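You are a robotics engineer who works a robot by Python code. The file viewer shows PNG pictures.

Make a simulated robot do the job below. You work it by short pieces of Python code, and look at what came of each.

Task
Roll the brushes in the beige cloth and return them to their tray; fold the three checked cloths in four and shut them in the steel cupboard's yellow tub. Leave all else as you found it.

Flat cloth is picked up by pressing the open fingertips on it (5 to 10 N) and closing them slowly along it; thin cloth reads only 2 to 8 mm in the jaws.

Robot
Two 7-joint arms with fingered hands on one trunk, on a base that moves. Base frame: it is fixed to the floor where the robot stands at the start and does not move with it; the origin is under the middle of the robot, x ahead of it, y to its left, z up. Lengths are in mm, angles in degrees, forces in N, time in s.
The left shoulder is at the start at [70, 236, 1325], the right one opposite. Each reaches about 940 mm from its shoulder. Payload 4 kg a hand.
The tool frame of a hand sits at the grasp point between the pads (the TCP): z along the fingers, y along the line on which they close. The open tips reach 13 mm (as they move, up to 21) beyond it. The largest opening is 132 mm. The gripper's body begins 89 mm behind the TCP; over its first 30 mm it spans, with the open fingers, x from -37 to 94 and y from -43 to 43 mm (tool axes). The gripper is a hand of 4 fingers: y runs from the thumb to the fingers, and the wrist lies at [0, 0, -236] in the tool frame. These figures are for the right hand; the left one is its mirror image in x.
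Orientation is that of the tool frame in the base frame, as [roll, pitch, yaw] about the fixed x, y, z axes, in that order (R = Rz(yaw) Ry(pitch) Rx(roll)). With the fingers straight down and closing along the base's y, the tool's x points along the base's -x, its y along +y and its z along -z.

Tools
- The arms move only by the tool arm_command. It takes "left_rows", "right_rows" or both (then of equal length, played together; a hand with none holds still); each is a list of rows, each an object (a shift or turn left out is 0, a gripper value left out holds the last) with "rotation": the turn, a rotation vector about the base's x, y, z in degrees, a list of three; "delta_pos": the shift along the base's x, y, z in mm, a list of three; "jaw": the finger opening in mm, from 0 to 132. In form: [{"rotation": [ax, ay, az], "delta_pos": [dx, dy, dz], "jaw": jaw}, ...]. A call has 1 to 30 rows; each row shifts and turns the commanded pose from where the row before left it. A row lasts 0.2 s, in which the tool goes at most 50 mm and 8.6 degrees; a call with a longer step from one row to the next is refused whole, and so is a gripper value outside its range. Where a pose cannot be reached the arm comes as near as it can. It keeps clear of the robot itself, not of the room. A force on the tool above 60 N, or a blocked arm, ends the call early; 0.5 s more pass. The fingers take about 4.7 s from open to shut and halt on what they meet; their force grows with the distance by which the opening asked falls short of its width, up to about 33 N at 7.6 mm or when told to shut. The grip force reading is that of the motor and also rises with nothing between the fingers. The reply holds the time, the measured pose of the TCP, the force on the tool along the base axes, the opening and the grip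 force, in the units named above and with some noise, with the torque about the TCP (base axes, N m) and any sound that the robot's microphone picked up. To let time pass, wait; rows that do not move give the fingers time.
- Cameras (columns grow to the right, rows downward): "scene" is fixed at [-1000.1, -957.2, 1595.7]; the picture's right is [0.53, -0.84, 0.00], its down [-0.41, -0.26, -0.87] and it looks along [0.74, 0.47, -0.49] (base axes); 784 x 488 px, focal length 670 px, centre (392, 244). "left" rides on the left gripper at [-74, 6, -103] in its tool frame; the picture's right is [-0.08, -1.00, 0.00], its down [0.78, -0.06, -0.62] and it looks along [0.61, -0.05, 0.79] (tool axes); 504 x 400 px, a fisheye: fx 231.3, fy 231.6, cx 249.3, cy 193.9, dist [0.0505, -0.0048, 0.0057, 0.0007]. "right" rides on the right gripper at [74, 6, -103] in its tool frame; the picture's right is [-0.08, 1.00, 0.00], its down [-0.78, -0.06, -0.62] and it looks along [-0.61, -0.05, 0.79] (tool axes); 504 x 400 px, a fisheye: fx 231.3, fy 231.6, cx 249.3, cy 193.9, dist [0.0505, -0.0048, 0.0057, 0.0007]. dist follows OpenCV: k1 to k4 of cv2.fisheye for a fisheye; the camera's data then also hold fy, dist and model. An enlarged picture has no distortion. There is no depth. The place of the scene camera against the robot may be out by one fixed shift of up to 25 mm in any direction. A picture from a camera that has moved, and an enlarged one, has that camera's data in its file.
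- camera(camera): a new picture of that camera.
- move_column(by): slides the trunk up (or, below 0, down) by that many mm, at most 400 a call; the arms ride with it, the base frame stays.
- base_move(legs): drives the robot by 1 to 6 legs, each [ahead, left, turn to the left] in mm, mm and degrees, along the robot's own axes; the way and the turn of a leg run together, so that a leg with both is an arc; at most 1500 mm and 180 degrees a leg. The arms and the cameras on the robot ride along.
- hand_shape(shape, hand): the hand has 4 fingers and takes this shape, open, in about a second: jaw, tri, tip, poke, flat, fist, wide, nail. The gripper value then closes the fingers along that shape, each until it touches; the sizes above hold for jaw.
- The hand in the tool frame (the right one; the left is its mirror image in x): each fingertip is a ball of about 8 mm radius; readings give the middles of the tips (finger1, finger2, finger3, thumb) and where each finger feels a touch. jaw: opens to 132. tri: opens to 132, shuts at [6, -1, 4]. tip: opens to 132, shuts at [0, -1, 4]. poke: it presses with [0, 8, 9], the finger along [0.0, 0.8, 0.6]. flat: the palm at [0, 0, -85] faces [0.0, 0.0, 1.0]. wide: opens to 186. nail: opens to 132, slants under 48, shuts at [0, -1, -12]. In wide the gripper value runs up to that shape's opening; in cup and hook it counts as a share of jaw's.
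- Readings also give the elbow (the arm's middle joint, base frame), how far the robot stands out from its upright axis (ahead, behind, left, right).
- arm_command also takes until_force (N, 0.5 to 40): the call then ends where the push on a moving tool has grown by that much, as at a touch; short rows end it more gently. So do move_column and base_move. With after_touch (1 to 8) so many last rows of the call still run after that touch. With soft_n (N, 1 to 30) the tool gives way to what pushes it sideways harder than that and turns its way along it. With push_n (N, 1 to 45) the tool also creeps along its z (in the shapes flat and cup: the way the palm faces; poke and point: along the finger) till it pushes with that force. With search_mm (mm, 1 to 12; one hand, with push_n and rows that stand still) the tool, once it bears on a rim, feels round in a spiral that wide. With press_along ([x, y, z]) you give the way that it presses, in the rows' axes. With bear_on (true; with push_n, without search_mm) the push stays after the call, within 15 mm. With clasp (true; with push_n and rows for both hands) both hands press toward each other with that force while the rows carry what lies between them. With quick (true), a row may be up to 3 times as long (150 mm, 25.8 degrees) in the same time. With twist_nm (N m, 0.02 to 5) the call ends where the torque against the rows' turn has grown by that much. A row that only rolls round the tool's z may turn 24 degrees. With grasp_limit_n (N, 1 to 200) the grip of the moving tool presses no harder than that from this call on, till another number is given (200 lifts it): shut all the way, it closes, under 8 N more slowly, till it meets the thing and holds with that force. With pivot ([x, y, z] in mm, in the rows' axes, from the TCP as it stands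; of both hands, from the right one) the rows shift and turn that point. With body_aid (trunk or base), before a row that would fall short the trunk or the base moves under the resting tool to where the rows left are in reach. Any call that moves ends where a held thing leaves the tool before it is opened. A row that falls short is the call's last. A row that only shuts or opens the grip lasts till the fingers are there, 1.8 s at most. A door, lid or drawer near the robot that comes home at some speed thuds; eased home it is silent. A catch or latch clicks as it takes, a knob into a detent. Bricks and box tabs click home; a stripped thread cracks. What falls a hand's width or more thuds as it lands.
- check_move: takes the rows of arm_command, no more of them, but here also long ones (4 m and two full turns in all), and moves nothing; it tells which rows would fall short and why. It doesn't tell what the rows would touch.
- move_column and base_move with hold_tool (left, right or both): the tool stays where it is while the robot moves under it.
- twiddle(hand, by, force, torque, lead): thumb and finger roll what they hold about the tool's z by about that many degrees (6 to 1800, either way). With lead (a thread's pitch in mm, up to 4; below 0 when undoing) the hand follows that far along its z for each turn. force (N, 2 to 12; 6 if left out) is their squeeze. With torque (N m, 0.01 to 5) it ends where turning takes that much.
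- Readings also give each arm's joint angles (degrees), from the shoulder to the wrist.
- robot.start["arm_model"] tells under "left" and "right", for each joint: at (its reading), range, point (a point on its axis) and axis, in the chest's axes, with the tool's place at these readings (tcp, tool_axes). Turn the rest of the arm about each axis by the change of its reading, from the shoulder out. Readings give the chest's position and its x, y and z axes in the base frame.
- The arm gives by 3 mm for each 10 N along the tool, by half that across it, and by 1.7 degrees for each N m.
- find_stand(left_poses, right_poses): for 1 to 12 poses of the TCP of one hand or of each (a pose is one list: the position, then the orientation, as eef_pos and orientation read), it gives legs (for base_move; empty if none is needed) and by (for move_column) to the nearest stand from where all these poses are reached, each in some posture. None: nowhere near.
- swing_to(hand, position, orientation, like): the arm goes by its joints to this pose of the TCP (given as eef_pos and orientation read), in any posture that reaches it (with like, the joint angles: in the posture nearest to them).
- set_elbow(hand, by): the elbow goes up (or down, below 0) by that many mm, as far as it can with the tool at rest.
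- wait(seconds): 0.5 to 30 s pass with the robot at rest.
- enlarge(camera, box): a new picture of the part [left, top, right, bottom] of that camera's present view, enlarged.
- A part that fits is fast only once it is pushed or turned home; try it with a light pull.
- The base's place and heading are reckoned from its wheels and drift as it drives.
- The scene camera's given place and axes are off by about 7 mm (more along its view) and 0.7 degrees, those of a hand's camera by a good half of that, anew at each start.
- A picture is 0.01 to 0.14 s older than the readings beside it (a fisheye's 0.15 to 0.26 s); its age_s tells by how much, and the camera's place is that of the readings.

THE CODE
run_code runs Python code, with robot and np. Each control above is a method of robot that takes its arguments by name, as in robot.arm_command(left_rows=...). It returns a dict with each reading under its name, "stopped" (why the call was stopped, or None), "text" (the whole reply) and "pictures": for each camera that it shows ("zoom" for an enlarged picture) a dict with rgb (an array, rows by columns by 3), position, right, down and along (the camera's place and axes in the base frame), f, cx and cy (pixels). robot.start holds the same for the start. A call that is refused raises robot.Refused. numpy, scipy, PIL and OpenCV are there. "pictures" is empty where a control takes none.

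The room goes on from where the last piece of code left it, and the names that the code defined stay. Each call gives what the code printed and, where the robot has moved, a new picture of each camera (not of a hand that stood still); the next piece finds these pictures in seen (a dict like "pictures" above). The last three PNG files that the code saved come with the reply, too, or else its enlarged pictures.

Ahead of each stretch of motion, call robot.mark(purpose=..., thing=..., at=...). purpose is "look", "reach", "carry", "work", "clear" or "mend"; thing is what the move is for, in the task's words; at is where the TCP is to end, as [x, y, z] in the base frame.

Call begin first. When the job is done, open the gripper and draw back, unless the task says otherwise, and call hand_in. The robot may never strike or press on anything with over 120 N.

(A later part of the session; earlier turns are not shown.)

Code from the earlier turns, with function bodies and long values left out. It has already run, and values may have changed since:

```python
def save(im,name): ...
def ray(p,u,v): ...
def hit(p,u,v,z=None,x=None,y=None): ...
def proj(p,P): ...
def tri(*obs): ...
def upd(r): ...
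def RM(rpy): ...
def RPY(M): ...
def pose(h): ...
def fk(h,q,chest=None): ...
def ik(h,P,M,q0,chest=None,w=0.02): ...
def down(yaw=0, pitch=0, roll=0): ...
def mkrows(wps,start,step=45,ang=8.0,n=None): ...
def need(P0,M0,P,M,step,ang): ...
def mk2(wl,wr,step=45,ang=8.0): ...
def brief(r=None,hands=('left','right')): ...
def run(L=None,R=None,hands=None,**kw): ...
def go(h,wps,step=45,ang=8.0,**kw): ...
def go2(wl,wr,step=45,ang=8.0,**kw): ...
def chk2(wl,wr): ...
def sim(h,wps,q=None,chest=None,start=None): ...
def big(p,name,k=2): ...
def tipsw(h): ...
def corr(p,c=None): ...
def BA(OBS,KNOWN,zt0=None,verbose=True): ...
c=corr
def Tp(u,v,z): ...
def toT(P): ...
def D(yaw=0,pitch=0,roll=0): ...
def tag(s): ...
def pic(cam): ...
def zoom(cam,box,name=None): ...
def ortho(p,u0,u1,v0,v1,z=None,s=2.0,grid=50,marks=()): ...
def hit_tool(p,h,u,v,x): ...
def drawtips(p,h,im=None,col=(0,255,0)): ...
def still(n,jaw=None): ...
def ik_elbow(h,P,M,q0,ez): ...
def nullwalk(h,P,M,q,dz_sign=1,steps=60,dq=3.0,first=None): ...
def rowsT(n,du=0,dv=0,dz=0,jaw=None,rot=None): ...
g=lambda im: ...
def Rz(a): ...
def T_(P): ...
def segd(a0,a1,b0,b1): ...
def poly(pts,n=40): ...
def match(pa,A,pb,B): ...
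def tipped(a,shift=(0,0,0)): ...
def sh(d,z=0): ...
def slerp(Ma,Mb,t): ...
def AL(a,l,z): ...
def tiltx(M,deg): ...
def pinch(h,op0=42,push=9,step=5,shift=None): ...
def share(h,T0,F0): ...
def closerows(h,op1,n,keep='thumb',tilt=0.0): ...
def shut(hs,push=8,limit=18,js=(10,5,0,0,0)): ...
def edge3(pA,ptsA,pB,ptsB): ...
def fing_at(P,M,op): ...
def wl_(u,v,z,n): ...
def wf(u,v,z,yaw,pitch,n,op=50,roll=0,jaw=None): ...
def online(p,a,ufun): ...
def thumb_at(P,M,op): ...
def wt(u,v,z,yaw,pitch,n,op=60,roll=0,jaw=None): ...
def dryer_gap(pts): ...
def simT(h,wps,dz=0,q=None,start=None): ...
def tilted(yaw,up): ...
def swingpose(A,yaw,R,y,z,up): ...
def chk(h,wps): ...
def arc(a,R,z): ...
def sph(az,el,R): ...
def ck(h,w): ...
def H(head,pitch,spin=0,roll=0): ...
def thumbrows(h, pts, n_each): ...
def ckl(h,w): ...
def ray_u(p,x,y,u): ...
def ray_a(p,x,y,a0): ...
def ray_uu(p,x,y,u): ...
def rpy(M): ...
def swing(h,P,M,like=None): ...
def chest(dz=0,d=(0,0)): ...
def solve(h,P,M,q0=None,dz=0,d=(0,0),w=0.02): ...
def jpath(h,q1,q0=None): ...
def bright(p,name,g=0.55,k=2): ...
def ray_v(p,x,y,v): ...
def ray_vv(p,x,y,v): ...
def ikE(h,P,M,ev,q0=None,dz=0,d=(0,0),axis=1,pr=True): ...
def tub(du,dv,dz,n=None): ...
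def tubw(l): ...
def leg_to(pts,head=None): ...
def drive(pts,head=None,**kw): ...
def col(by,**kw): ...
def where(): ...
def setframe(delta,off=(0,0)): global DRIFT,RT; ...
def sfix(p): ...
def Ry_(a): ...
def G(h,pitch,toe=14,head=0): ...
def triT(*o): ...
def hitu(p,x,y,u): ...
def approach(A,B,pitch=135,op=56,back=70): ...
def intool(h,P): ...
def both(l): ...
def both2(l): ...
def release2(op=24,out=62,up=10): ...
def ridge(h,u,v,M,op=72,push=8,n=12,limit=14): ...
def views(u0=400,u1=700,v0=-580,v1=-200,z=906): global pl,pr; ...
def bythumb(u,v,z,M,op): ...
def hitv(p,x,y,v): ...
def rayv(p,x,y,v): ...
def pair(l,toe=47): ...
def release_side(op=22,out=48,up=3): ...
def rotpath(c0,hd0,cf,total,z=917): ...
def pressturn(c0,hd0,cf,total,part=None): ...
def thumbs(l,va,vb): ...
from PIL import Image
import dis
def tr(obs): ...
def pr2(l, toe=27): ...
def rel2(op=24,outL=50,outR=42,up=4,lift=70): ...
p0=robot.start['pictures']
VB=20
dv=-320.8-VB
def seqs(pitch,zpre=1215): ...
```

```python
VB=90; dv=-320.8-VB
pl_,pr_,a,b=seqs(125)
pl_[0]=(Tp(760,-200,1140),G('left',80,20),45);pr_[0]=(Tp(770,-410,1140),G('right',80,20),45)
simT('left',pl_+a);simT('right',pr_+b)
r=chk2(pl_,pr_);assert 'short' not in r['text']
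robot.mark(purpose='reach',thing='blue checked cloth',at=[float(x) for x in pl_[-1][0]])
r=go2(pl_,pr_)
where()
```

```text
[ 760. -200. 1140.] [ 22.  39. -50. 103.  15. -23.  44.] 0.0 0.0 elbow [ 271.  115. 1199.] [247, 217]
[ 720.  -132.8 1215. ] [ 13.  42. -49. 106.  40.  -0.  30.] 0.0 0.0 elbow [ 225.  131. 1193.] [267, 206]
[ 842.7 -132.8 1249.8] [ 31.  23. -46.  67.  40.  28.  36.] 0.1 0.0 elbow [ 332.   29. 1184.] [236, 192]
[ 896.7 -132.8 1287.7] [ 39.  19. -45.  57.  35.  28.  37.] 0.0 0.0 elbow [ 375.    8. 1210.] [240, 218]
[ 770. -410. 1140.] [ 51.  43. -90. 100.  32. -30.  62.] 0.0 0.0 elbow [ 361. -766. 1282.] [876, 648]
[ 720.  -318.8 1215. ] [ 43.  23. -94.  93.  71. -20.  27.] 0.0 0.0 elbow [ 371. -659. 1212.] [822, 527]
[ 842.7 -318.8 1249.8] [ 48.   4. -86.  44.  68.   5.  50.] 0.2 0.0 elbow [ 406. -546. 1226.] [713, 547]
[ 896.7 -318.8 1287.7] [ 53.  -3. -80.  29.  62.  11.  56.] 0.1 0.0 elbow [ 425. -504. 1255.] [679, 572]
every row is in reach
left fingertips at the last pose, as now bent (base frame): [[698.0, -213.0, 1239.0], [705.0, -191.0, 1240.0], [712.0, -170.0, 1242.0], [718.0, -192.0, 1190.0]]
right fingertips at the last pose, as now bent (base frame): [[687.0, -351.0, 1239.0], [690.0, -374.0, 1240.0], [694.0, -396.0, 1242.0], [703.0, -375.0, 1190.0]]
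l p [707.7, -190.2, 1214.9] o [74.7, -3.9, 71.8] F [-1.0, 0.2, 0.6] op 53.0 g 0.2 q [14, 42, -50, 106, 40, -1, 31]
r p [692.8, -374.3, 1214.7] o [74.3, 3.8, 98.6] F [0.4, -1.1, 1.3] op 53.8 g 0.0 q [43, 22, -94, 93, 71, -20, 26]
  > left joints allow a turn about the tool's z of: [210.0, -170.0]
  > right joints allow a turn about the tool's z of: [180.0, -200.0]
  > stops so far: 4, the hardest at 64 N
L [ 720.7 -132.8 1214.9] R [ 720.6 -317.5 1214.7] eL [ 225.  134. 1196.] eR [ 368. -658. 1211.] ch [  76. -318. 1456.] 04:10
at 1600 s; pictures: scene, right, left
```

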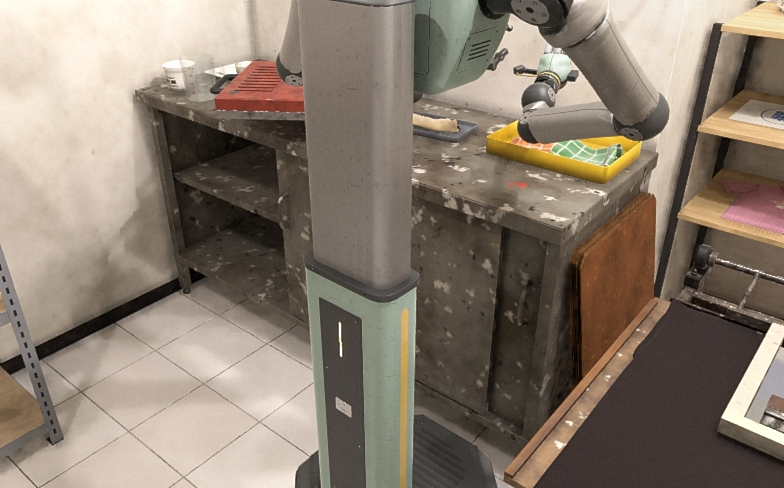

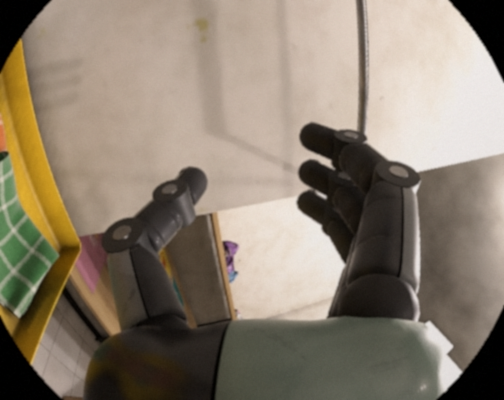

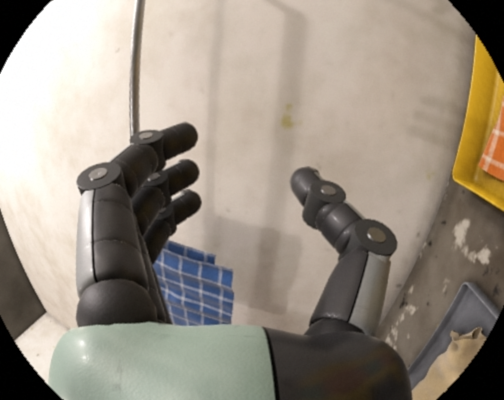

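```python
cands=[(k,v) for k,v in list(globals().items()) if isinstance(v,dict) and 'rgb' in v]
print([(k,v['rgb'].shape[:2]) for k,v in cands])
ims=[np.array(Image.fromarray(globals()[nm]['rgb']).crop((230,0,470,150)).resize((600,375),Image.LANCZOS)) for nm in ('S1','S2')]
Image.fromarray(np.hstack(ims)).save('s.png')
sel=[(k,v) for k,v in cands if v['rgb'].shape[:2]==(400,504) and k[0] in 'LR'][:12]
print([k for k,v in sel])
rows=[np.hstack([v['rgb'][::1,::1] for k,v in sel[i:i+4]]) for i in range(0,len(sel)-len(sel)%4,4)]
Image.fromarray(np.vstack(rows)).resize((1512,300*len(rows))).save('h.png')
```

```text
[('S', (488, 784)), ('R0', (400, 504)), ('L0', (400, 504)), ('z', (488, 784)), ('s', (488, 784)), ('R1', (400, 504)), ('L1', (400, 504)), ('S1', (488, 784)), ('Z1', (488, 784)), ('Z2', (488, 784)), ('R2', (400, 504)), ('L2', (400, 504)), ('S2', (488, 784)), ('Z3', (488, 784)), ('ZL', (504, 504)), ('Z4', (488, 784)), ('Z5', (488, 784)), ('Z6', (504, 504)), ('R3', (400, 504)), ('L3', (400, 504)), ('Z7', (488, 784)), ('ZL3', (504, 504)), ('ZR3', (504, 504)), ('L4', (400, 504)), ('Z8', (488, 784)), ('L5', (400, 504)), ('L6', (400, 504)), ('L7', (400, 504)), ('L8', (400, 504)), ('L9', (400, 504)), ('L10', (400, 504)), ('Z9', (488, 784)), ('zr', (504, 504)), ('zl', (504, 504)), ('L11', (400, 504)), ('Z10', (488, 784)), ('Z11', (488, 784)), ('ps', (488, 784)), ('pl', (400, 504)), ('pr', (400, 504)), ('z1', (504, 504)), ('z2', (488, 784)), ('z1b', (504, 504)), ('z2b', (504, 504)), ('z3', (488, 784)), ('z4', (488, 784)), ('z5', (504, 504)), ('z6', (504, 504)), ('zs', (488, 784)), ('zs0', (488, 784)), ('zr2', (504, 504)), ('zs2', (488, 784)), ('zs3', (488, 784)), ('zl2', (504, 504)), ('ZT1', (504, 504)), ('zt', (504, 504)), ('ZREF', (488, 784)), ('PLa', (400, 504)), ('PLb',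 (400, 504)), ('ZT2', (504, 504)), ('PL1', (400, 504)), ('PR1', (400, 504)), ('a2', (504, 504)), ('b2', (504, 504))]
['R0', 'L0', 'R1', 'L1', 'R2', 'L2', 'R3', 'L3', 'L4', 'L5', 'L6', 'L7']
at 1600 s; pictures: s.png, h.png
```

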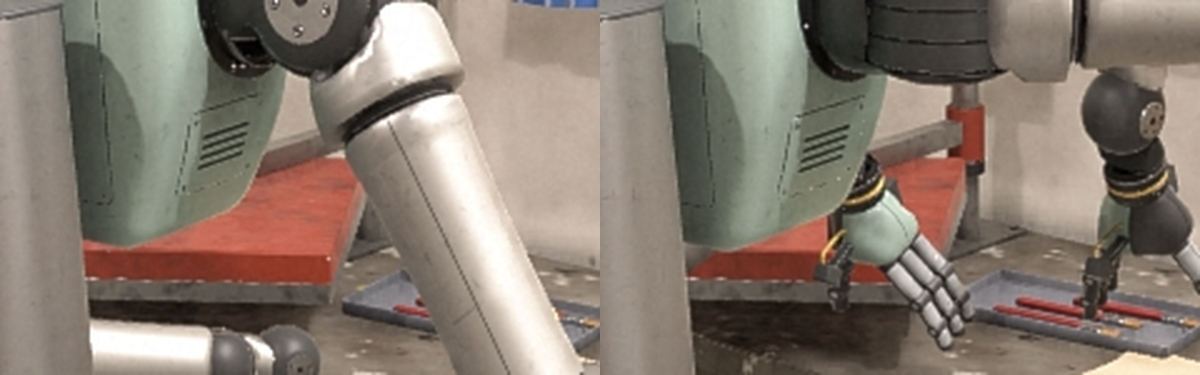

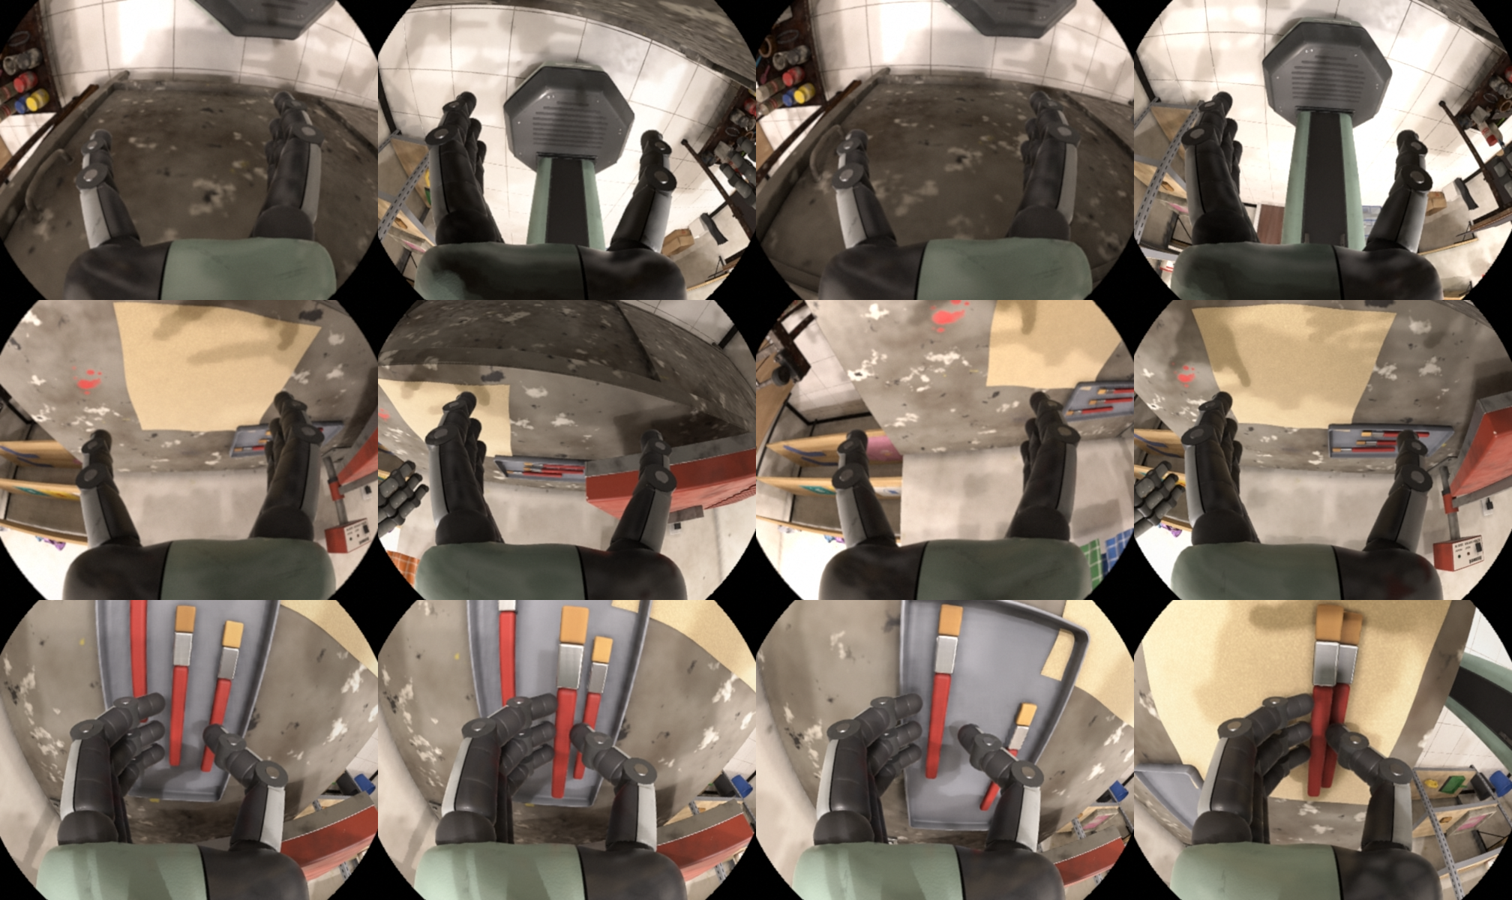

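```python
robot.mark(purpose='reach',thing='blue checked cloth',at=[float(x) for x in Tp(720,278,1215)])
drive([(70,85)])
where()
a=zoom('left',[100,20,380,300],'a.png');b=zoom('right',[124,20,404,300],'b.png')
```

```text
l p [739.5, 212.7, 1215.4] o [74.7, -3.9, 71.9] F [-1.1, 0.0, 0.4] op 53.0 g 0.0 q [14, 42, -50, 106, 40, -1, 31]
r p [725.1, 28.3, 1214.3] o [74.3, 3.7, 98.8] F [0.5, -0.8, 1.2] op 53.8 g 0.0 q [43, 22, -94, 93, 71, -20, 26]
  > stops so far: 4, the hardest at 64 N
base T [68.5 82. ] -4.1 chest [  76.4   83.5 1455.8]
L [ 720.1  271.3 1215.4] R [ 720.5   86.4 1214.3] eL [ 224.  539. 1196.] eR [ 370. -252. 1211.] ch [  76.   84. 1456.] 04:11
at 1603 s; pictures: scene, right, left, a.png, b.png
```

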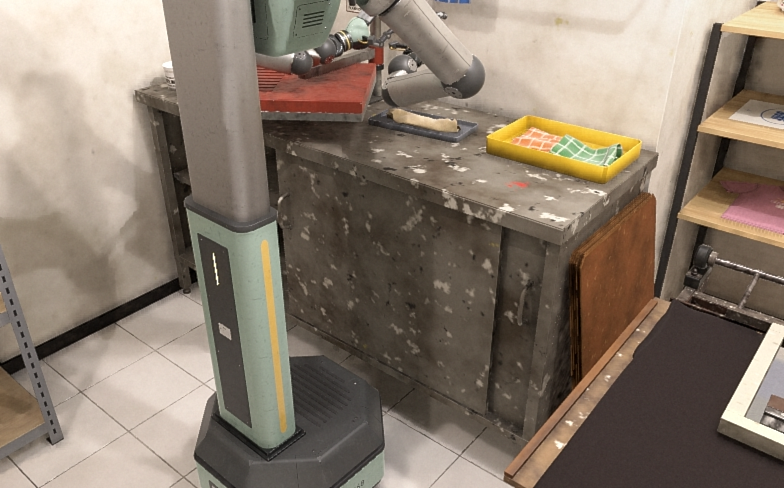

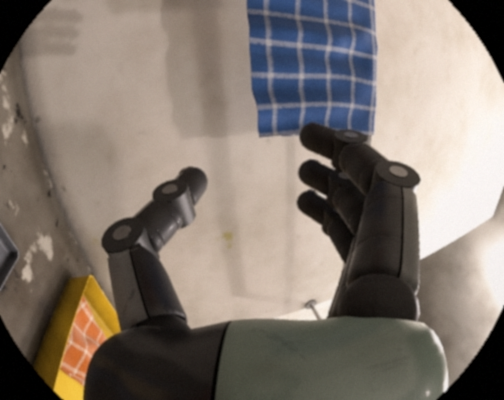

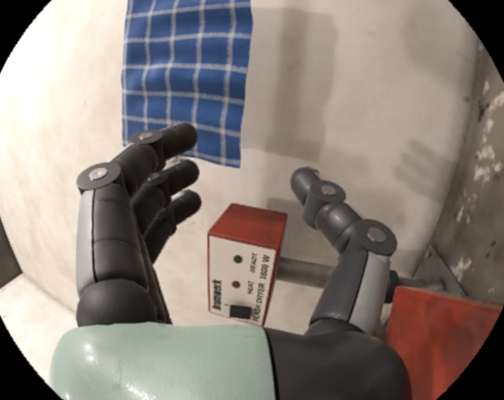

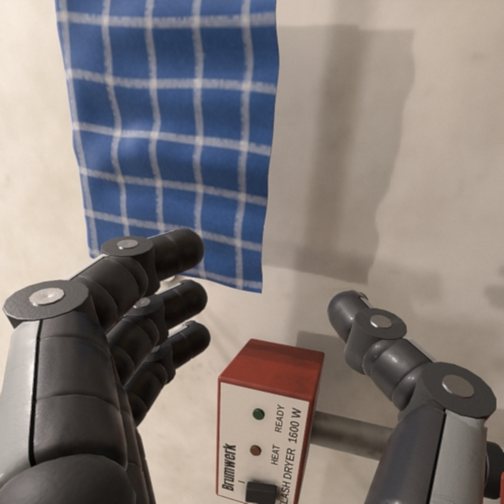

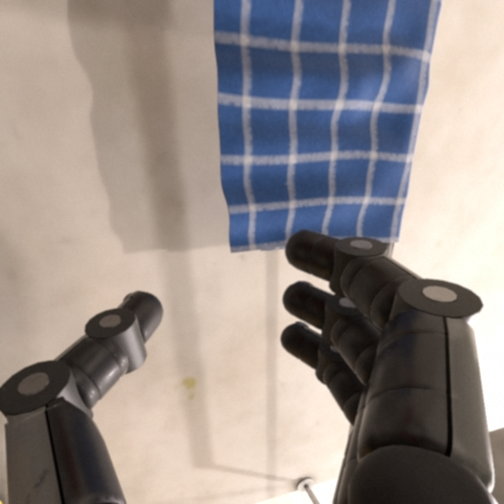

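```python
a=zoom('left',[110,0,290,180],'a.png');b=zoom('right',[220,0,390,170],'b.png')
```

```text
at 1603 s; pictures: a.png, b.png
```

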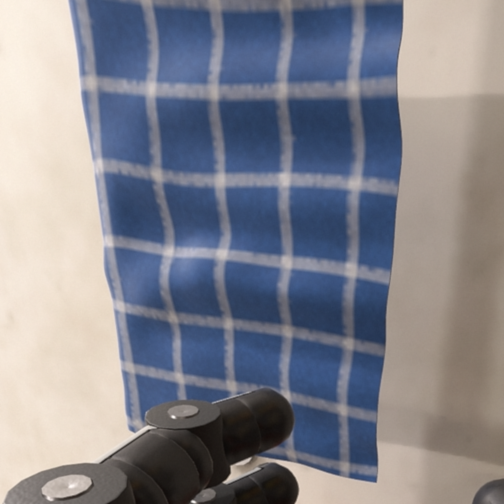

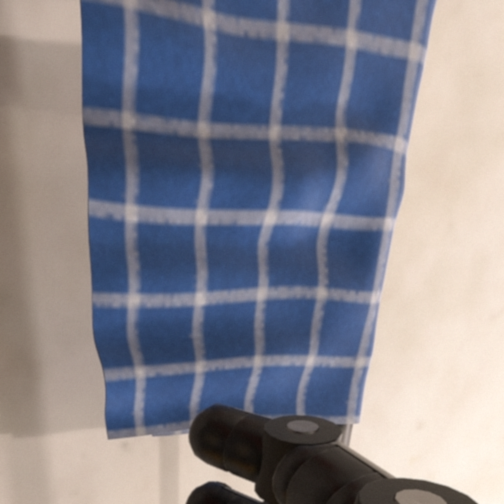

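```python
Rl=[(106,436),(104,375),(92,299),(89,208),(83,117)]
Ll=[(378,471),(379,416),(385,350),(390,277),(400,187),(399,86)]
for N in (5,6,7):
    print('N',N)
    for k,(x,y) in enumerate(Rl):
        j=N-k
        if 0<=j<len(Ll):
            P_,e=tr([(c(a),*Ll[j]),(c(b),x,y)]);print(' ',k,np.round(P_),e)
for u in (890,900,910):
    print(u,np.round(hitu(a,378,482,u)),np.round(hitu(b,106,438,u)),np.round(hitu(b,358,420,u)))
```

```text
N 5
  0 [1031.   54. 1310.] [2.0, 2.0]
  1 [1057.  108. 1315.] [6.3, 6.3]
  2 [1081.  175. 1321.] [1.1, 1.1]
  3 [1055.  241. 1315.] [2.1, 2.1]
  4 [1081.  310. 1323.] [1.2, 1.2]
N 6
  1 [ 872.  118. 1265.] [1.6, 1.6]
  2 [ 873.  157. 1261.] [1.5, 1.5]
  3 [ 872.  197. 1263.] [1.2, 1.2]
  4 [ 878.  235. 1265.] [1.1, 1.1]
N 7
  2 [ 794.  150. 1241.] [0.4, 0.4]
  3 [ 791.  178. 1239.] [1.4, 1.4]
  4 [ 798.  205. 1242.] [0.7, 0.7]
890 [ 890.  322. 1266.] [ 890.   78. 1271.] [ 890.   67. 1469.]
900 [ 900.  325. 1269.] [ 900.   76. 1274.] [ 900.   65. 1478.]
910 [ 910.  328. 1272.] [ 910.   74. 1276.] [ 910.   62. 1488.]
at 1603 s; pictures: none, as the robot has not moved
```

```python
wl,wr=approach((879,295,1289),(877,104,1289),pitch=126,back=60)
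simT('left',wl);simT('right',wr)
r=chk2(wl,wr);assert 'short' not in r['text']
robot.mark(purpose='reach',thing='blue checked cloth',at=[float(x) for x in wl[-1][0]])
r=go2(wl,wr)
where()
a=zoom('left',[130,60,400,330],'a.png');b=zoom('right',[104,60,374,330],'b.png')
```

```text
[ 830.5  295.  1253.7] [ 30.  26. -46.  69.  41.  29.  38.] 0.1 0.0 elbow [ 321.  451. 1186.] [164, 115]
[ 875.8  295.  1286.6] [ 37.  23. -45.  62.  37.  28.  39.] 0.0 0.0 elbow [ 357.  435. 1205.] [177, 125]
[ 828.5  104.  1253.7] [ 48.   3. -87.  46.  70.   5.  47.] 0.2 0.0 elbow [ 404. -136. 1222.] [338, 181]
[ 873.8  104.  1286.6] [ 52.  -1. -83.  36.  64.   7.  52.] 0.0 0.0 elbow [ 421. -109. 1246.] [327, 219]
every row is in reach
left fingertips at the last pose, as now bent (base frame): [[873.0, 204.0, 1314.0], [879.0, 226.0, 1318.0], [886.0, 248.0, 1320.0], [919.0, 223.0, 1259.0]]
right fingertips at the last pose, as now bent (base frame): [[860.0, 60.0, 1315.0], [862.0, 38.0, 1318.0], [865.0, 15.0, 1321.0], [903.0, 34.0, 1259.0]]
l p [895.9, 226.0, 1286.7] o [54.7, -7.9, 73.9] F [-1.3, 0.5, 0.5] op 55.5 g 0.1 q [36, 23, -45, 63, 36, 28, 38]
r p [878.6, 35.2, 1286.2] o [55.1, 8.1, 96.8] F [1.1, -1.2, 1.3] op 55.5 g 0.0 q [51, 0, -80, 40, 63, 8, 48]
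  > left joints allow a turn about the tool's z of: [250.0, -230.0]
  > right joints allow a turn about the tool's z of: [180.0, -250.0]
  > stops so far: 4, the hardest at 64 N
L [ 874.9  297.1 1286.7] R [ 872.9  105.5 1286.2] eL [ 351.  439. 1204.] eR [ 416. -119. 1241.] ch [  78.   86. 1456.] 04:12
at 1605 s; pictures: scene, right, left, a.png, b.png
```

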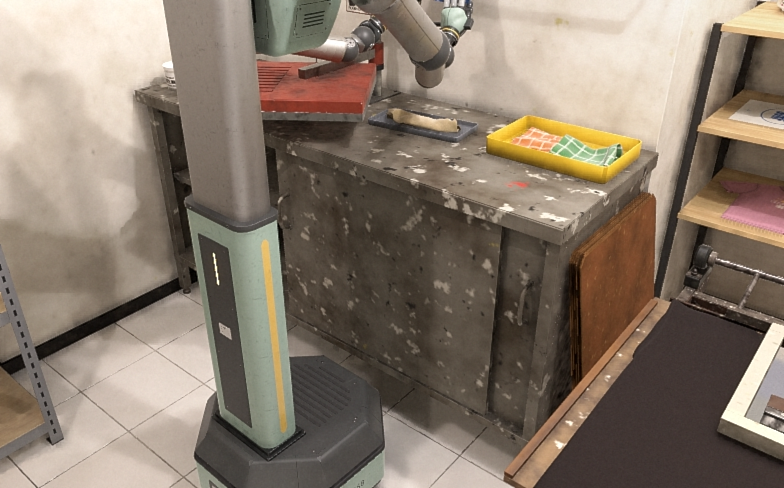

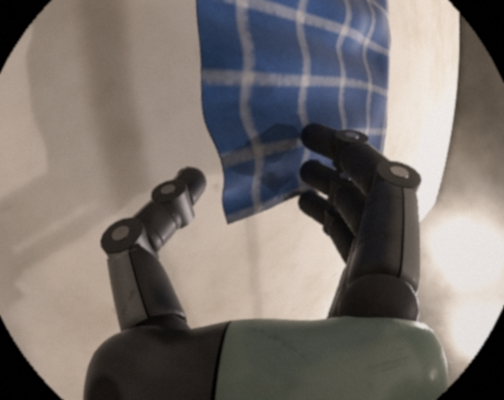

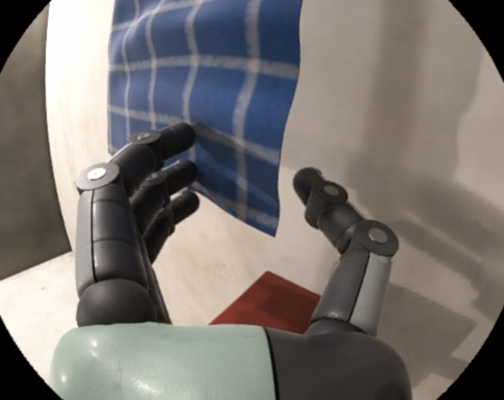

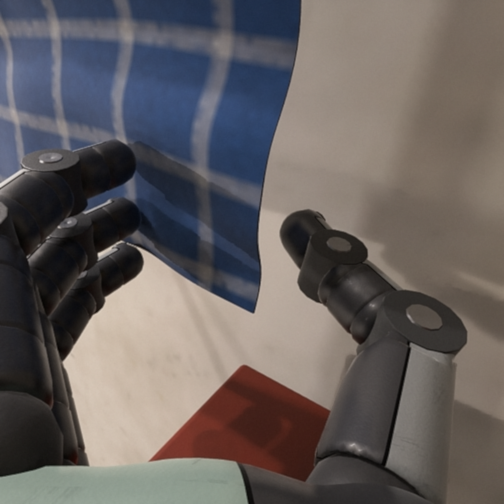

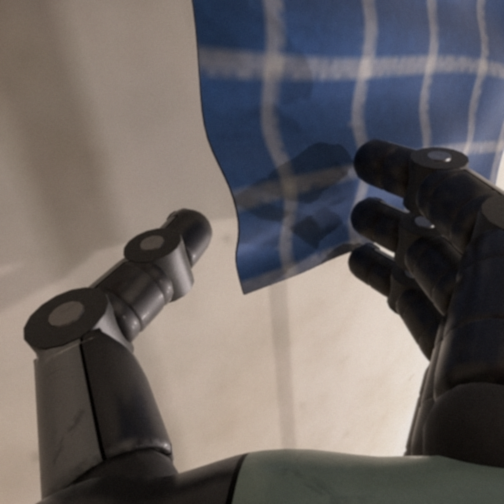

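```python
PL,ML=pose('left');PR,MR=pose('right')
dz_=H(0,126,-90)[:,2]
wl=[(PL+3*dz_,ML,28,3),(PL+4*dz_,ML,0,4),(PL+4*dz_,ML,0,8)];wr=[(PR+3*dz_,MR,28,3),(PR+4*dz_,MR,0,4),(PR+4*dz_,MR,0,8)]
r=go2(wl,wr,grasp_limit_n=12)
where()
a=zoom('left',[130,60,400,330],'a.png');b=zoom('right',[104,60,374,330],'b.png')
```

```text
l p [899.3, 225.7, 1288.7] o [54.7, -7.8, 73.9] F [-1.2, -0.3, 0.6] op 0.0 g 12.2 q [36, 23, -45, 63, 36, 28, 39]
r p [882.2, 34.6, 1288.4] o [55.1, 8.1, 96.8] F [0.9, -0.6, 1.3] op 0.0 g 12.6 q [51, 0, -79, 40, 62, 9, 48]
  > left joints allow a turn about the tool's z of: [250.0, -230.0]
  > right joints allow a turn about the tool's z of: [180.0, -260.0]
  > stops so far: 4, the hardest at 64 N
L [ 878.3  297.1 1288.7] R [ 876.6  105.2 1288.4] eL [ 354.  437. 1205.] eR [ 418. -117. 1243.] ch [  78.   87. 1456.] 04:12
at 1610 s; pictures: scene, right, left, a.png, b.png
```

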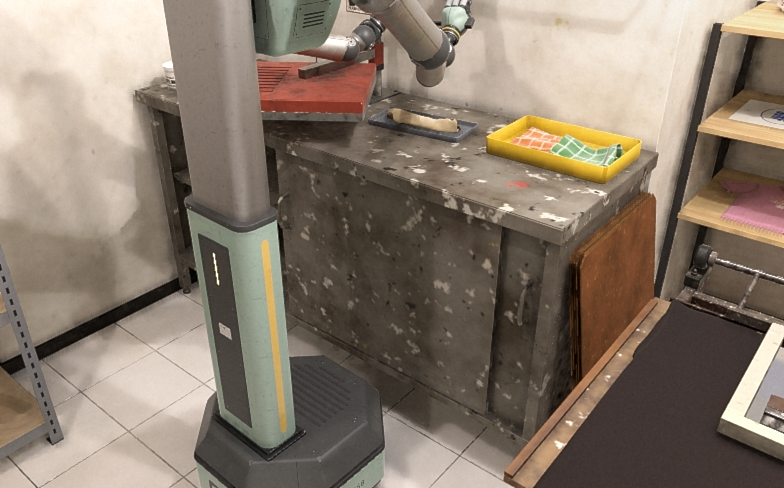

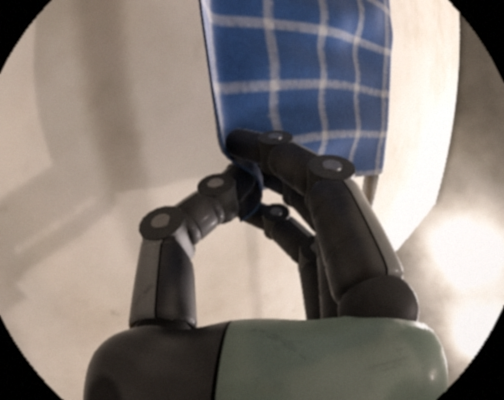

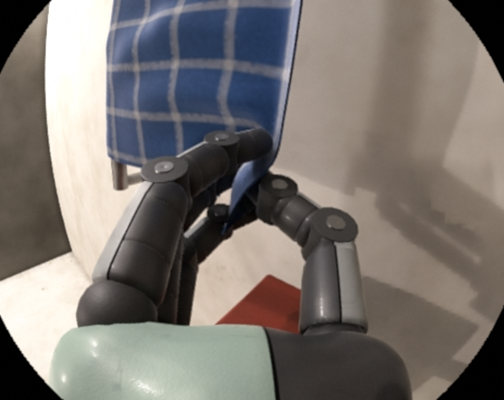

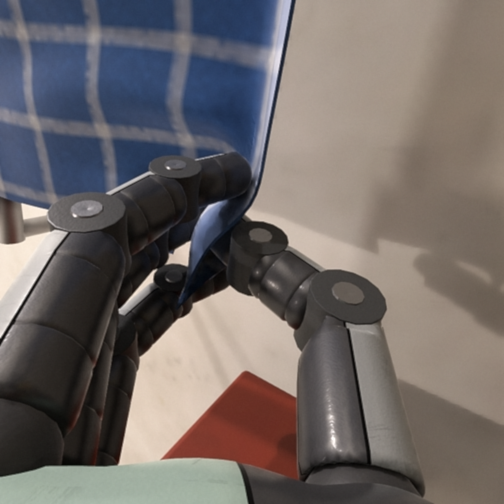

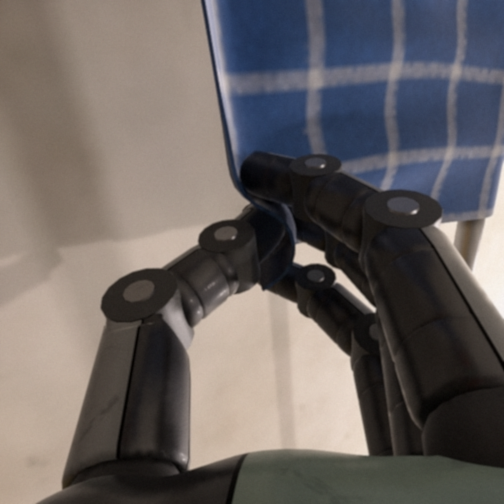

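```python
wl,wr=pair([(830,298,104,1320,118,14,0,2),(765,298,104,1375,108,14,0,3),(700,298,104,1425,98,14,0,3)])
simT('left',wl);simT('right',wr)
r=chk2(wl,wr);assert 'short' not in r['text']
robot.mark(purpose='carry',thing='blue checked cloth',at=[float(x) for x in Tp(500,-110,1425)])
r=go2(wl,wr)
drive([(-115,70)])
where()
```

```text
[ 830.  298. 1320.] [ 30.  35. -45.  89.  32.   8.  36.] 0.1 0.0 elbow [ 312.  507. 1210.] [217, 196]
[ 765.  298. 1375.] [ 26.  48. -42. 115.  27. -17.  38.] 0.0 0.0 elbow [ 273.  570. 1244.] [289, 257]
[ 700.  298. 1425.] [ 27.  61. -36. 134.  16. -39.  52.] 0.0 0.0 elbow [ 250.  620. 1303.] [362, 328]
[ 830.  104. 1320.] [ 51.  15. -82.  75.  59. -11.  34.] 0.1 0.0 elbow [ 419. -206. 1245.] [405, 230]
[ 765.  104. 1375.] [ 53.  23. -81. 103.  58. -32.  21.] 0.0 0.0 elbow [ 415. -252. 1258.] [452, 284]
[ 700.  104. 1425.] [ 54.  21. -77. 122.  68. -53.   2.] 0.1 0.0 elbow [ 423. -241. 1264.] [444, 358]
every row is in reach
left fingertips at the last pose, as now bent (base frame): [[718.0, 218.0, 1420.0], [728.0, 238.0, 1434.0], [732.0, 261.0, 1422.0], [725.0, 240.0, 1420.0]]
right fingertips at the last pose, as now bent (base frame): [[706.0, 70.0, 1420.0], [712.0, 49.0, 1434.0], [712.0, 25.0, 1421.0], [711.0, 48.0, 1418.0]]
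l p [721.8, 240.8, 1425.5] o [82.2, -2.1, 71.7] F [-0.4, -1.1, 0.3] op 0.0 g 12.1 q [28, 62, -37, 134, 17, -39, 52]
r p [705.7, 47.6, 1425.6] o [82.1, 2.4, 99.6] F [0.3, 0.5, 1.3] op 0.0 g 12.2 q [57, 22, -80, 121, 69, -54, 4]
  > left joints allow a turn about the tool's z of: [230.0, -130.0]
  > right joints allow a turn about the tool's z of: [190.0, -190.0]
  > stops so far: 4, the hardest at 64 N
l p [538.2, 246.5, 1426.0] o [82.1, -2.2, 71.8] F [-0.9, -0.7, 0.3] op 0.0 g 12.1 q [28, 62, -37, 134, 17, -39, 52]
r p [523.1, 52.9, 1426.0] o [81.9, 2.2, 99.7] F [0.6, 0.1, 0.6] op 0.0 g 12.1 q [57, 22, -80, 121, 70, -54, 4]
  > stops so far: 4, the hardest at 64 N
base T [-108.9   73.7] -4.1 chest [-106.2   75.7 1456.2]
L [ 516.7  288.9 1426. ] R [ 517.2   94.7 1426. ] eL [  64.  609. 1309.] eR [ 248. -260. 1281.] ch [-106.   76. 1456.] 04:13
at 1615 s; pictures: scene, right, left
```

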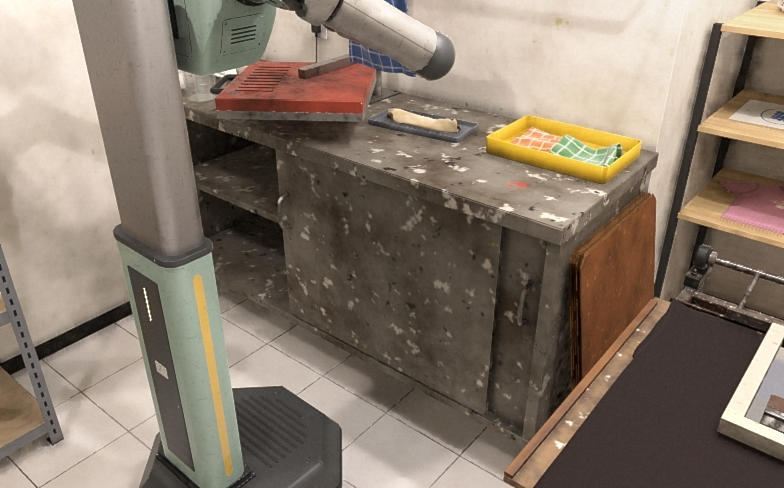

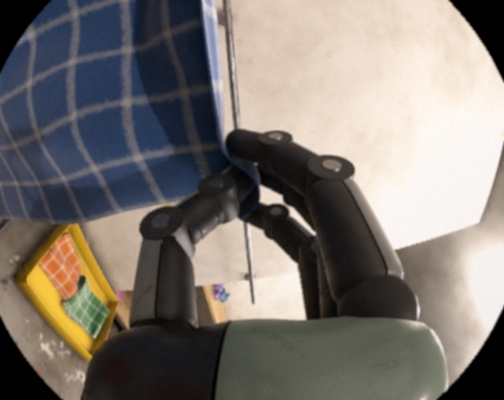

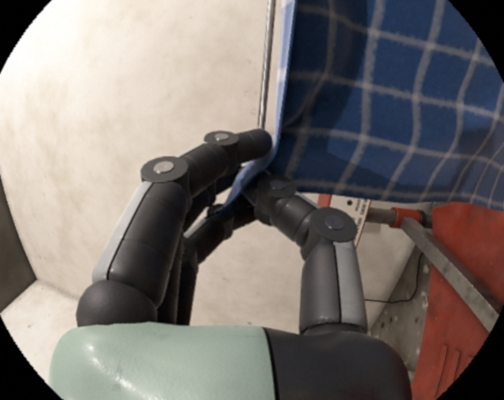

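```python
drive([(-125,-325)])
wl,wr=pair([(480,-160,-354,1360,82,14,0,4),(440,-234,-428,1290,62,14,0,4)])
simT('left',wl);simT('right',wr)
r=chk2(wl,wr);assert 'short' not in r['text']
robot.mark(purpose='carry',thing='blue checked cloth',at=[float(x) for x in wl[-1][0]])
r=go2(wl,wr)
where()
```

```text
l p [490.3, -138.0, 1424.7] o [82.2, -2.1, 72.3] F [-1.1, -0.6, 0.0] op 0.0 g 12.0 q [28, 62, -37, 134, 17, -39, 52]
r p [476.1, -331.3, 1425.4] o [82.0, 2.3, 100.2] F [0.8, 0.2, 0.8] op 0.0 g 11.9 q [57, 22, -81, 121, 70, -54, 4]
  > stops so far: 4, the hardest at 64 N
base T [-125.1 -322. ] -3.4 chest [-121.1 -316.  1456.2]
[ 480. -160. 1360.] [ 34.  55. -41. 137.  -3. -56.  66.] 0.1 0.0 elbow [  80.  194. 1286.] [391, 391]
[ 440. -234. 1290.] [ 71.  40. -65. 135. -82. -61. 157.] 0.9 0.2 elbow [ 215.  126. 1376.] [406, 406]
[ 480. -354. 1360.] [ 51.  33. -75. 132.  60. -68.  14.] 0.2 0.0 elbow [ 197. -710. 1271.] [923, 692]
[ 440. -428. 1290.] [  9.   1. -21. 140.  29. -84. -16.] 0.1 0.0 elbow [  32. -545. 1118.] [824, 759]
every row is in reach
left fingertips at the last pose, as now bent (base frame): [[413.0, -293.0, 1287.0], [431.0, -274.0, 1294.0], [426.0, -250.0, 1282.0], [419.0, -271.0, 1286.0]]
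right fingertips at the last pose, as now bent (base frame): [[402.0, -440.0, 1286.0], [415.0, -463.0, 1294.0], [406.0, -486.0, 1281.0], [404.0, -463.0, 1281.0]]
l p [419.5, -272.8, 1289.9] o [117.2, 6.3, 73.0] F [-0.5, -1.9, 0.0] op 0.0 g 12.0 q [72, 39, -65, 136, -85, -61, 160]
r p [403.9, -466.0, 1290.2] o [117.1, -6.7, 97.5] F [0.2, 1.8, 0.4] op 0.0 g 11.7 q [6, -5, -14, 140, 9, -84, -5]
  > left joints allow a turn about the tool's z of: [340.0, -10.0]
  > right joints allow a turn about the tool's z of: [200.0, -30.0]
  > stops so far: 4, the hardest at 64 N
L [ 440.  -238.3 1289.9] R [ 440.  -432.1 1290.2] eL [ 216.  117. 1379.] eR [  12. -517. 1116.] ch [-121. -320. 1456.] 04:14
at 1624 s; pictures: scene, right, left
```

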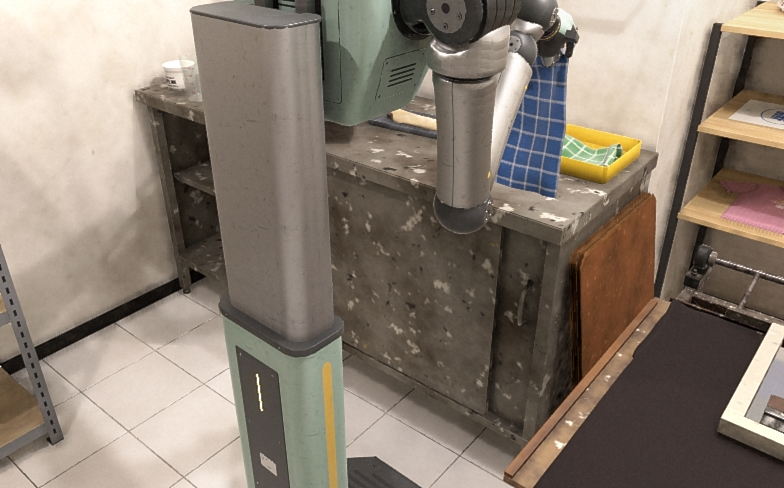

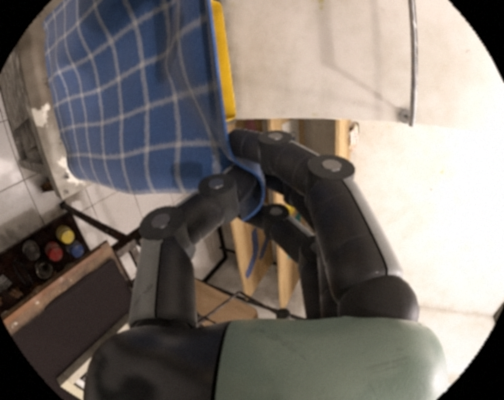

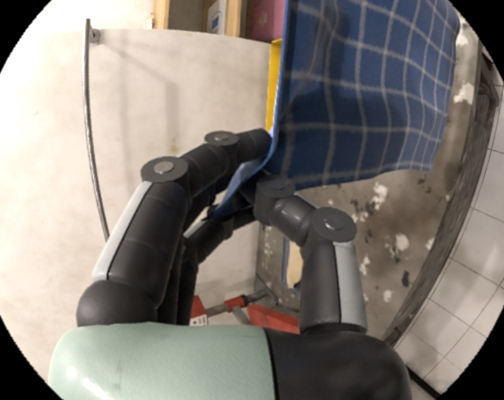

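```python
z=zoom('scene',[400,20,680,230],'z.png');zs=sfix(z)
pl=pic('left');pr=pic('right')
Image.fromarray(np.hstack([pl['rgb'],pr['rgb']])).resize((1512,600)).save('h.png')
```

```text
at 1627 s; pictures: z.png, h.png
```

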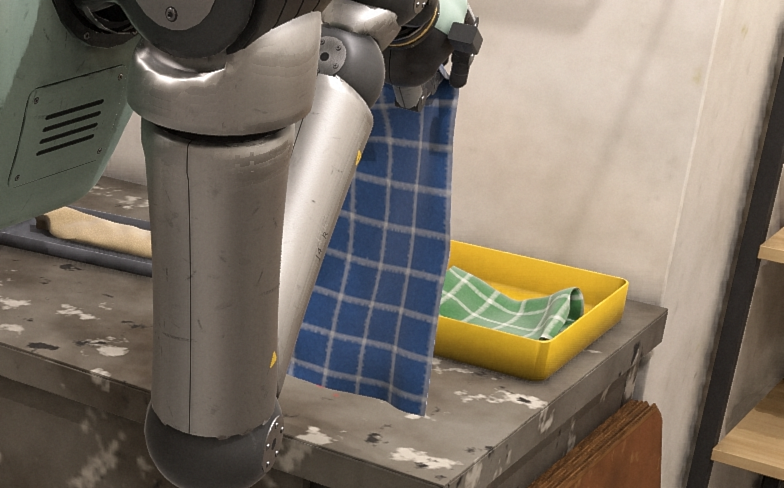

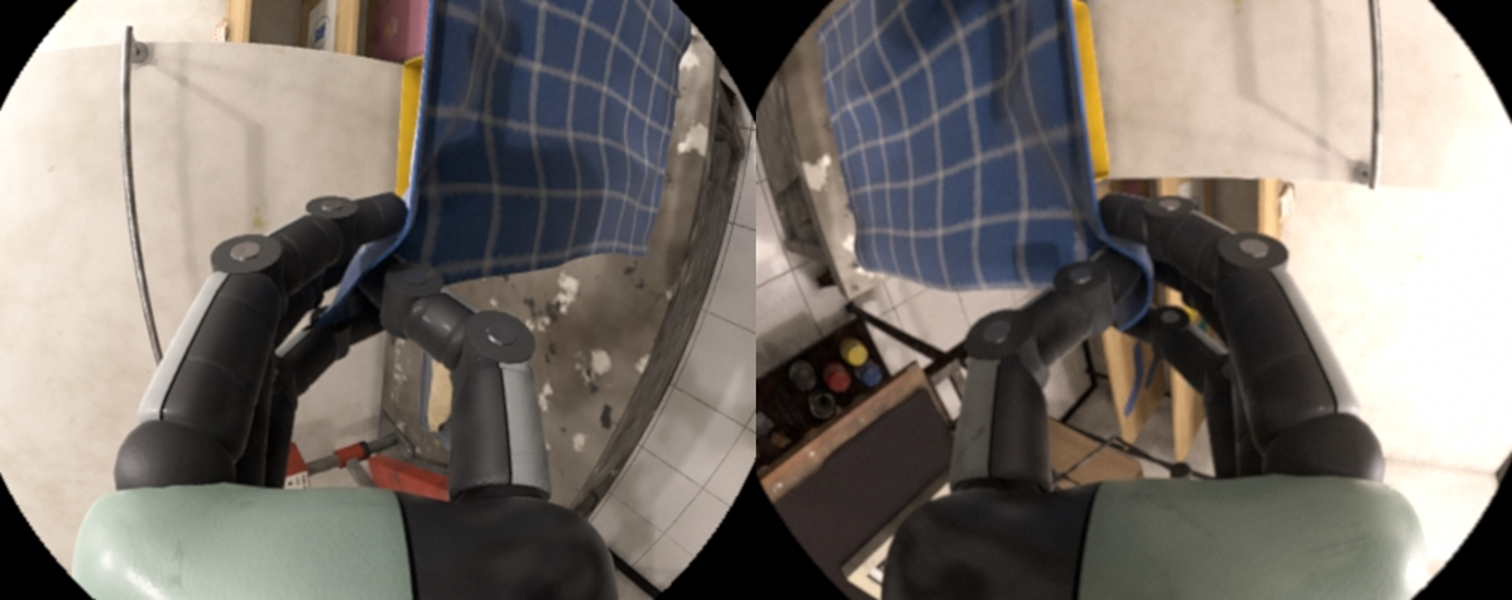

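```python
print(tr([(c(pl),430,171),(c(pr),41,23)]))
print(tr([(c(pl),462,20),(c(pr),68,175)]),tr([(c(zs),424,415),(c(pr),68,175)]))
vl,vr=-238,-432
wl,wr=pair([(436,vl,vr,1245,62,14,0,3),(495,vl,vr,1226,60,14,0,3),(545,vl,vr,1178,58,14,0,3),(595,vl,vr,1120,56,14,0,3),(640,vl,vr,1065,55,14,0,3),(600,vl,vr,1030,55,14,0,3),(530,vl,vr,934,54,14,0,3)])
simT('left',wl);simT('right',wr)
r=chk2(wl,wr)
```

```text
(array([ 448. , -214. ,  952.5]), [0.5, 0.5])
(array([ 444.5, -457.5,  946.6]), [1.7, 1.7]) (array([ 454.6, -468.1,  937.8]), [10.3, 10.3])
[ 436. -238. 1245.] [ 68.  46. -74. 135. -56. -67. 136.] 0.3 0.1 elbow [ 187.  148. 1362.] [401, 401]
[ 495. -238. 1226.] [ 69.  46. -78. 124. -38. -59. 119.] 0.0 0.0 elbow [ 188.  148. 1365.] [402, 402]
[ 545. -238. 1178.] [ 68.  43. -83. 111. -25. -52. 108.] 0.0 0.0 elbow [ 197.  134. 1354.] [394, 390]
[ 595. -238. 1120.] [ 66.  37. -87.  96. -17. -43. 102.] 0.0 0.0 elbow [ 211.  106. 1337.] [383, 353]
[ 640. -238. 1065.] [ 64.  30. -90.  80. -11. -35.  98.] 0.0 0.0 elbow [ 225.   69. 1318.] [375, 324]
[ 600. -238. 1030.] [ 61.  32. -93.  85.  -4. -38.  96.] 0.0 0.0 elbow [ 210.   81. 1303.] [368, 317]
[ 530. -238.  934.] [  53.   31. -102.   84.   13.  -38.   90.] 0.0 0.0 elbow [ 184.   76. 1260.] [359, 316]
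[ 436. -432. 1245.] [ -4. -18.  -7. 139.   5. -75. -17.] 0.1 0.0 elbow [ -42. -444. 1126.] [790, 740]
[ 495. -432. 1226.] [  5. -21.   0. 127.  -4. -74. -13.] 0.1 0.0 elbow [   7. -429. 1136.] [749, 710]
[ 545. -432. 1178.] [ 10. -21.   5. 114.  -8. -67. -11.] 0.0 0.0 elbow [  34. -432. 1140.] [735, 686]
[ 595. -432. 1120.] [ 15. -19.   9.  99.  -9. -59. -11.] 0.0 0.0 elbow [  64. -443. 1146.] [727, 663]
[ 640. -432. 1065.] [ 21. -17.  12.  83.  -9. -50. -11.] 0.0 0.0 elbow [  97. -458. 1154.] [722, 646]
[ 600. -432. 1030.] [ 14. -18.  12.  88. -11. -47. -12.] 0.0 0.0 elbow [  56. -452. 1140.] [738, 644]
[ 530. -432.  934.] [  2. -18.  13.  86. -15. -37. -13.] 0.0 0.0 elbow [  -7. -452. 1126.] [774, 644]
right hand would fall short: row 2, 3, 4, 5, 6, 7, 8, 9, 10, 11, 12, 13, 14, 15, 17, 18, 19, 20, 21 (row 2: the arm would meet the robot's body; short by 7.0 mm and 0.0 degrees; another posture of the arm reaches the last pose; with body_aid the robot looks for a place from which the rows are in reach)
left fingertips at the last pose, as now bent (base frame): [[502.0, -300.0, 932.0], [521.0, -281.0, 937.0], [515.0, -256.0, 925.0], [508.0, -278.0, 930.0]]
right fingertips at the last pose, as now bent (base frame): [[491.0, -447.0, 931.0], [506.0, -470.0, 936.0], [495.0, -493.0, 924.0], [493.0, -470.0, 926.0]]
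at 1627 s; pictures: scene
```

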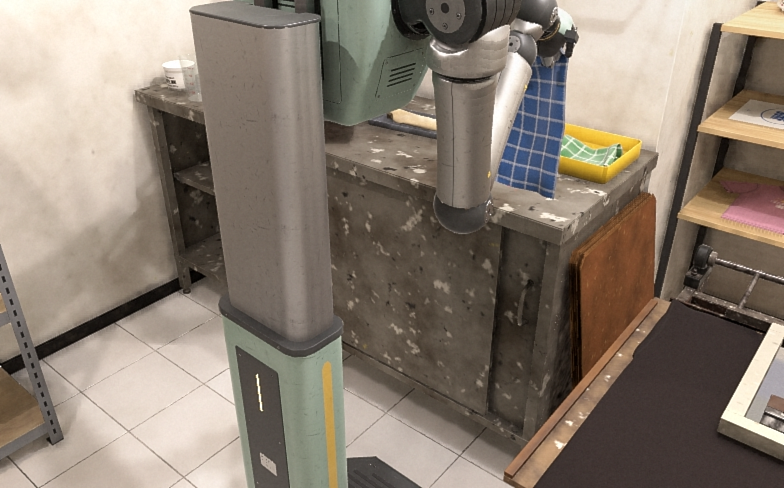

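```python
P,M=pose('right')
q=np.array([6,-5,-14,140,9,-84,-5.])
for ev in (-560,-620,-700,-780,-850,-900):
    o=ikE('right',P,M,ev,q);print(ev,o)
    q=np.array(o[0]) if isinstance(o,tuple) else np.array(o)
print([j['range'] for j in robot.start['arm_model']['right']['joints']] if 'joints' in robot.start['arm_model']['right'] else robot.start['arm_model']['right'].keys())
```

```text
[ 10.   3. -22. 140.  32. -84. -16.] 0.0 elbow [  37. -560. 1119.] wrist [ 237. -488. 1397.]
-560 [  9.62439864   3.18694574 -22.18771207 139.87791561  32.18281907
 -84.19269596 -15.57665315]
[ 18.  14. -35. 139.  61. -85. -26.] 0.0 elbow [  82. -620. 1140.] wrist [ 237. -488. 1397.]
-620 [ 18.25797592  14.27105271 -34.99026298 139.23618919  60.66990814
 -85.47630521 -26.16964599]
[ 41.  30. -62. 138. 101. -90. -35.] 0.0 elbow [ 170. -700. 1229.] wrist [ 237. -488. 1397.]
-700 [ 41.18663667  29.98335114 -61.90478504 137.70517008 100.80694445
 -89.68145863 -34.81478   ]
[ 67.  37. -92. 138. 121. -94. -28.] 113.61 elbow [ 226. -732. 1340.] wrist [ 234. -489. 1401.]
-780 [ 67.22674216  36.82736734 -91.97060306 137.514472   121.07992687
 -94.17795415 -27.97992149]
[ 65.  39. -90. 139. 111. -93. -20.] 607.15 elbow [ 216. -741. 1332.] wrist [ 229. -487. 1404.]
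-850 [ 64.78659726  38.5107235  -90.18740707 139.27205727 110.96581114
 -92.96082833 -19.56503978]
[ 58.  42. -86. 142.  87. -88.   1.] 1180.34 elbow [ 191. -759. 1310.] wrist [ 217. -477. 1399.]
-900 [ 58.01323125  41.93066132 -86.14948391 141.85290122  86.56333406
 -88.00231409   1.14841015]
dict_keys(['at', 'range', 'point', 'axis', 'slides', 'tcp', 'tool_axes'])
at 1627 s; pictures: none, as the robot has not moved
```

```python
print(robot.start['arm_model']['right']['range'])
for q0 in ([18,14,-35,139,61,-85,-26],[28,22,-47,138.5,82,-87,-32]):
    simT('right',wr,q=np.array(q0,float));print()
for k in (0,1):
    r=robot.check_move(right_rows=mkrows(*pose('right'),wr[k:k+1]) ) if False else None
w2=[(Tp(470,vr,1262),G('right',72),0,3)]
simT('right',w2)
```

```text
[[-66.0, 170.0], [-23.0, 147.0], [-147.0, 147.0], [2.0, 144.0], [-84.0, 84.0], [-115.0, 115.0], [-172.0, 172.0]]
[ 436. -432. 1245.] [  1. -21. -15. 138.  46. -75. -55.] 0.7 0.2 elbow [ -19. -421. 1135.] [760, 732]
[ 495. -432. 1226.] [  5. -21.  -0. 127.  -2. -74. -14.] 0.3 0.1 elbow [   7. -428. 1136.] [748, 710]
[ 545. -432. 1178.] [ 10. -21.   5. 114.  -8. -67. -11.] 0.0 0.0 elbow [  34. -432. 1140.] [735, 686]
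[ 595. -432. 1120.] [ 15. -19.   9.  99.  -9. -59. -11.] 0.0 0.0 elbow [  64. -443. 1146.] [727, 663]
[ 640. -432. 1065.] [ 21. -17.  12.  83.  -9. -50. -11.] 0.0 0.0 elbow [  97. -458. 1154.] [722, 646]
[ 600. -432. 1030.] [ 14. -18.  12.  88. -11. -47. -12.] 0.0 0.0 elbow [  56. -452. 1140.] [738, 644]
[ 530. -432.  934.] [  2. -18.  13.  86. -15. -37. -13.] 0.0 0.0 elbow [  -7. -452. 1126.] [774, 644]

[ 436. -432. 1245.] [  4. -21. -17. 138.  61. -76. -68.] 1.3 0.4 elbow [  -0. -420. 1138.] [747, 728]
[ 495. -432. 1226.] [  5. -21.  -0. 127.  -2. -74. -15.] 0.3 0.1 elbow [   7. -428. 1136.] [748, 710]
[ 545. -432. 1178.] [ 10. -21.   5. 114.  -8. -67. -11.] 0.0 0.0 elbow [  34. -432. 1140.] [735, 686]
[ 595. -432. 1120.] [ 15. -19.   9.  99.  -9. -59. -11.] 0.0 0.0 elbow [  64. -443. 1146.] [727, 663]
[ 640. -432. 1065.] [ 21. -17.  12.  83.  -9. -50. -11.] 0.0 0.0 elbow [  97. -458. 1154.] [722, 646]
[ 600. -432. 1030.] [ 14. -18.  12.  88. -11. -47. -12.] 0.0 0.0 elbow [  56. -452. 1140.] [738, 644]
[ 530. -432.  934.] [  2. -18.  14.  86. -15. -37. -13.] 0.0 0.0 elbow [  -7. -452. 1126.] [774, 644]

[ 470. -432. 1262.] [ -3. -21.   1. 134. -17. -62.  -5.] 0.1 0.0 elbow [ -36. -430. 1130.] [778, 726]
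at 1627 s; pictures: none, as the robot has not moved
```

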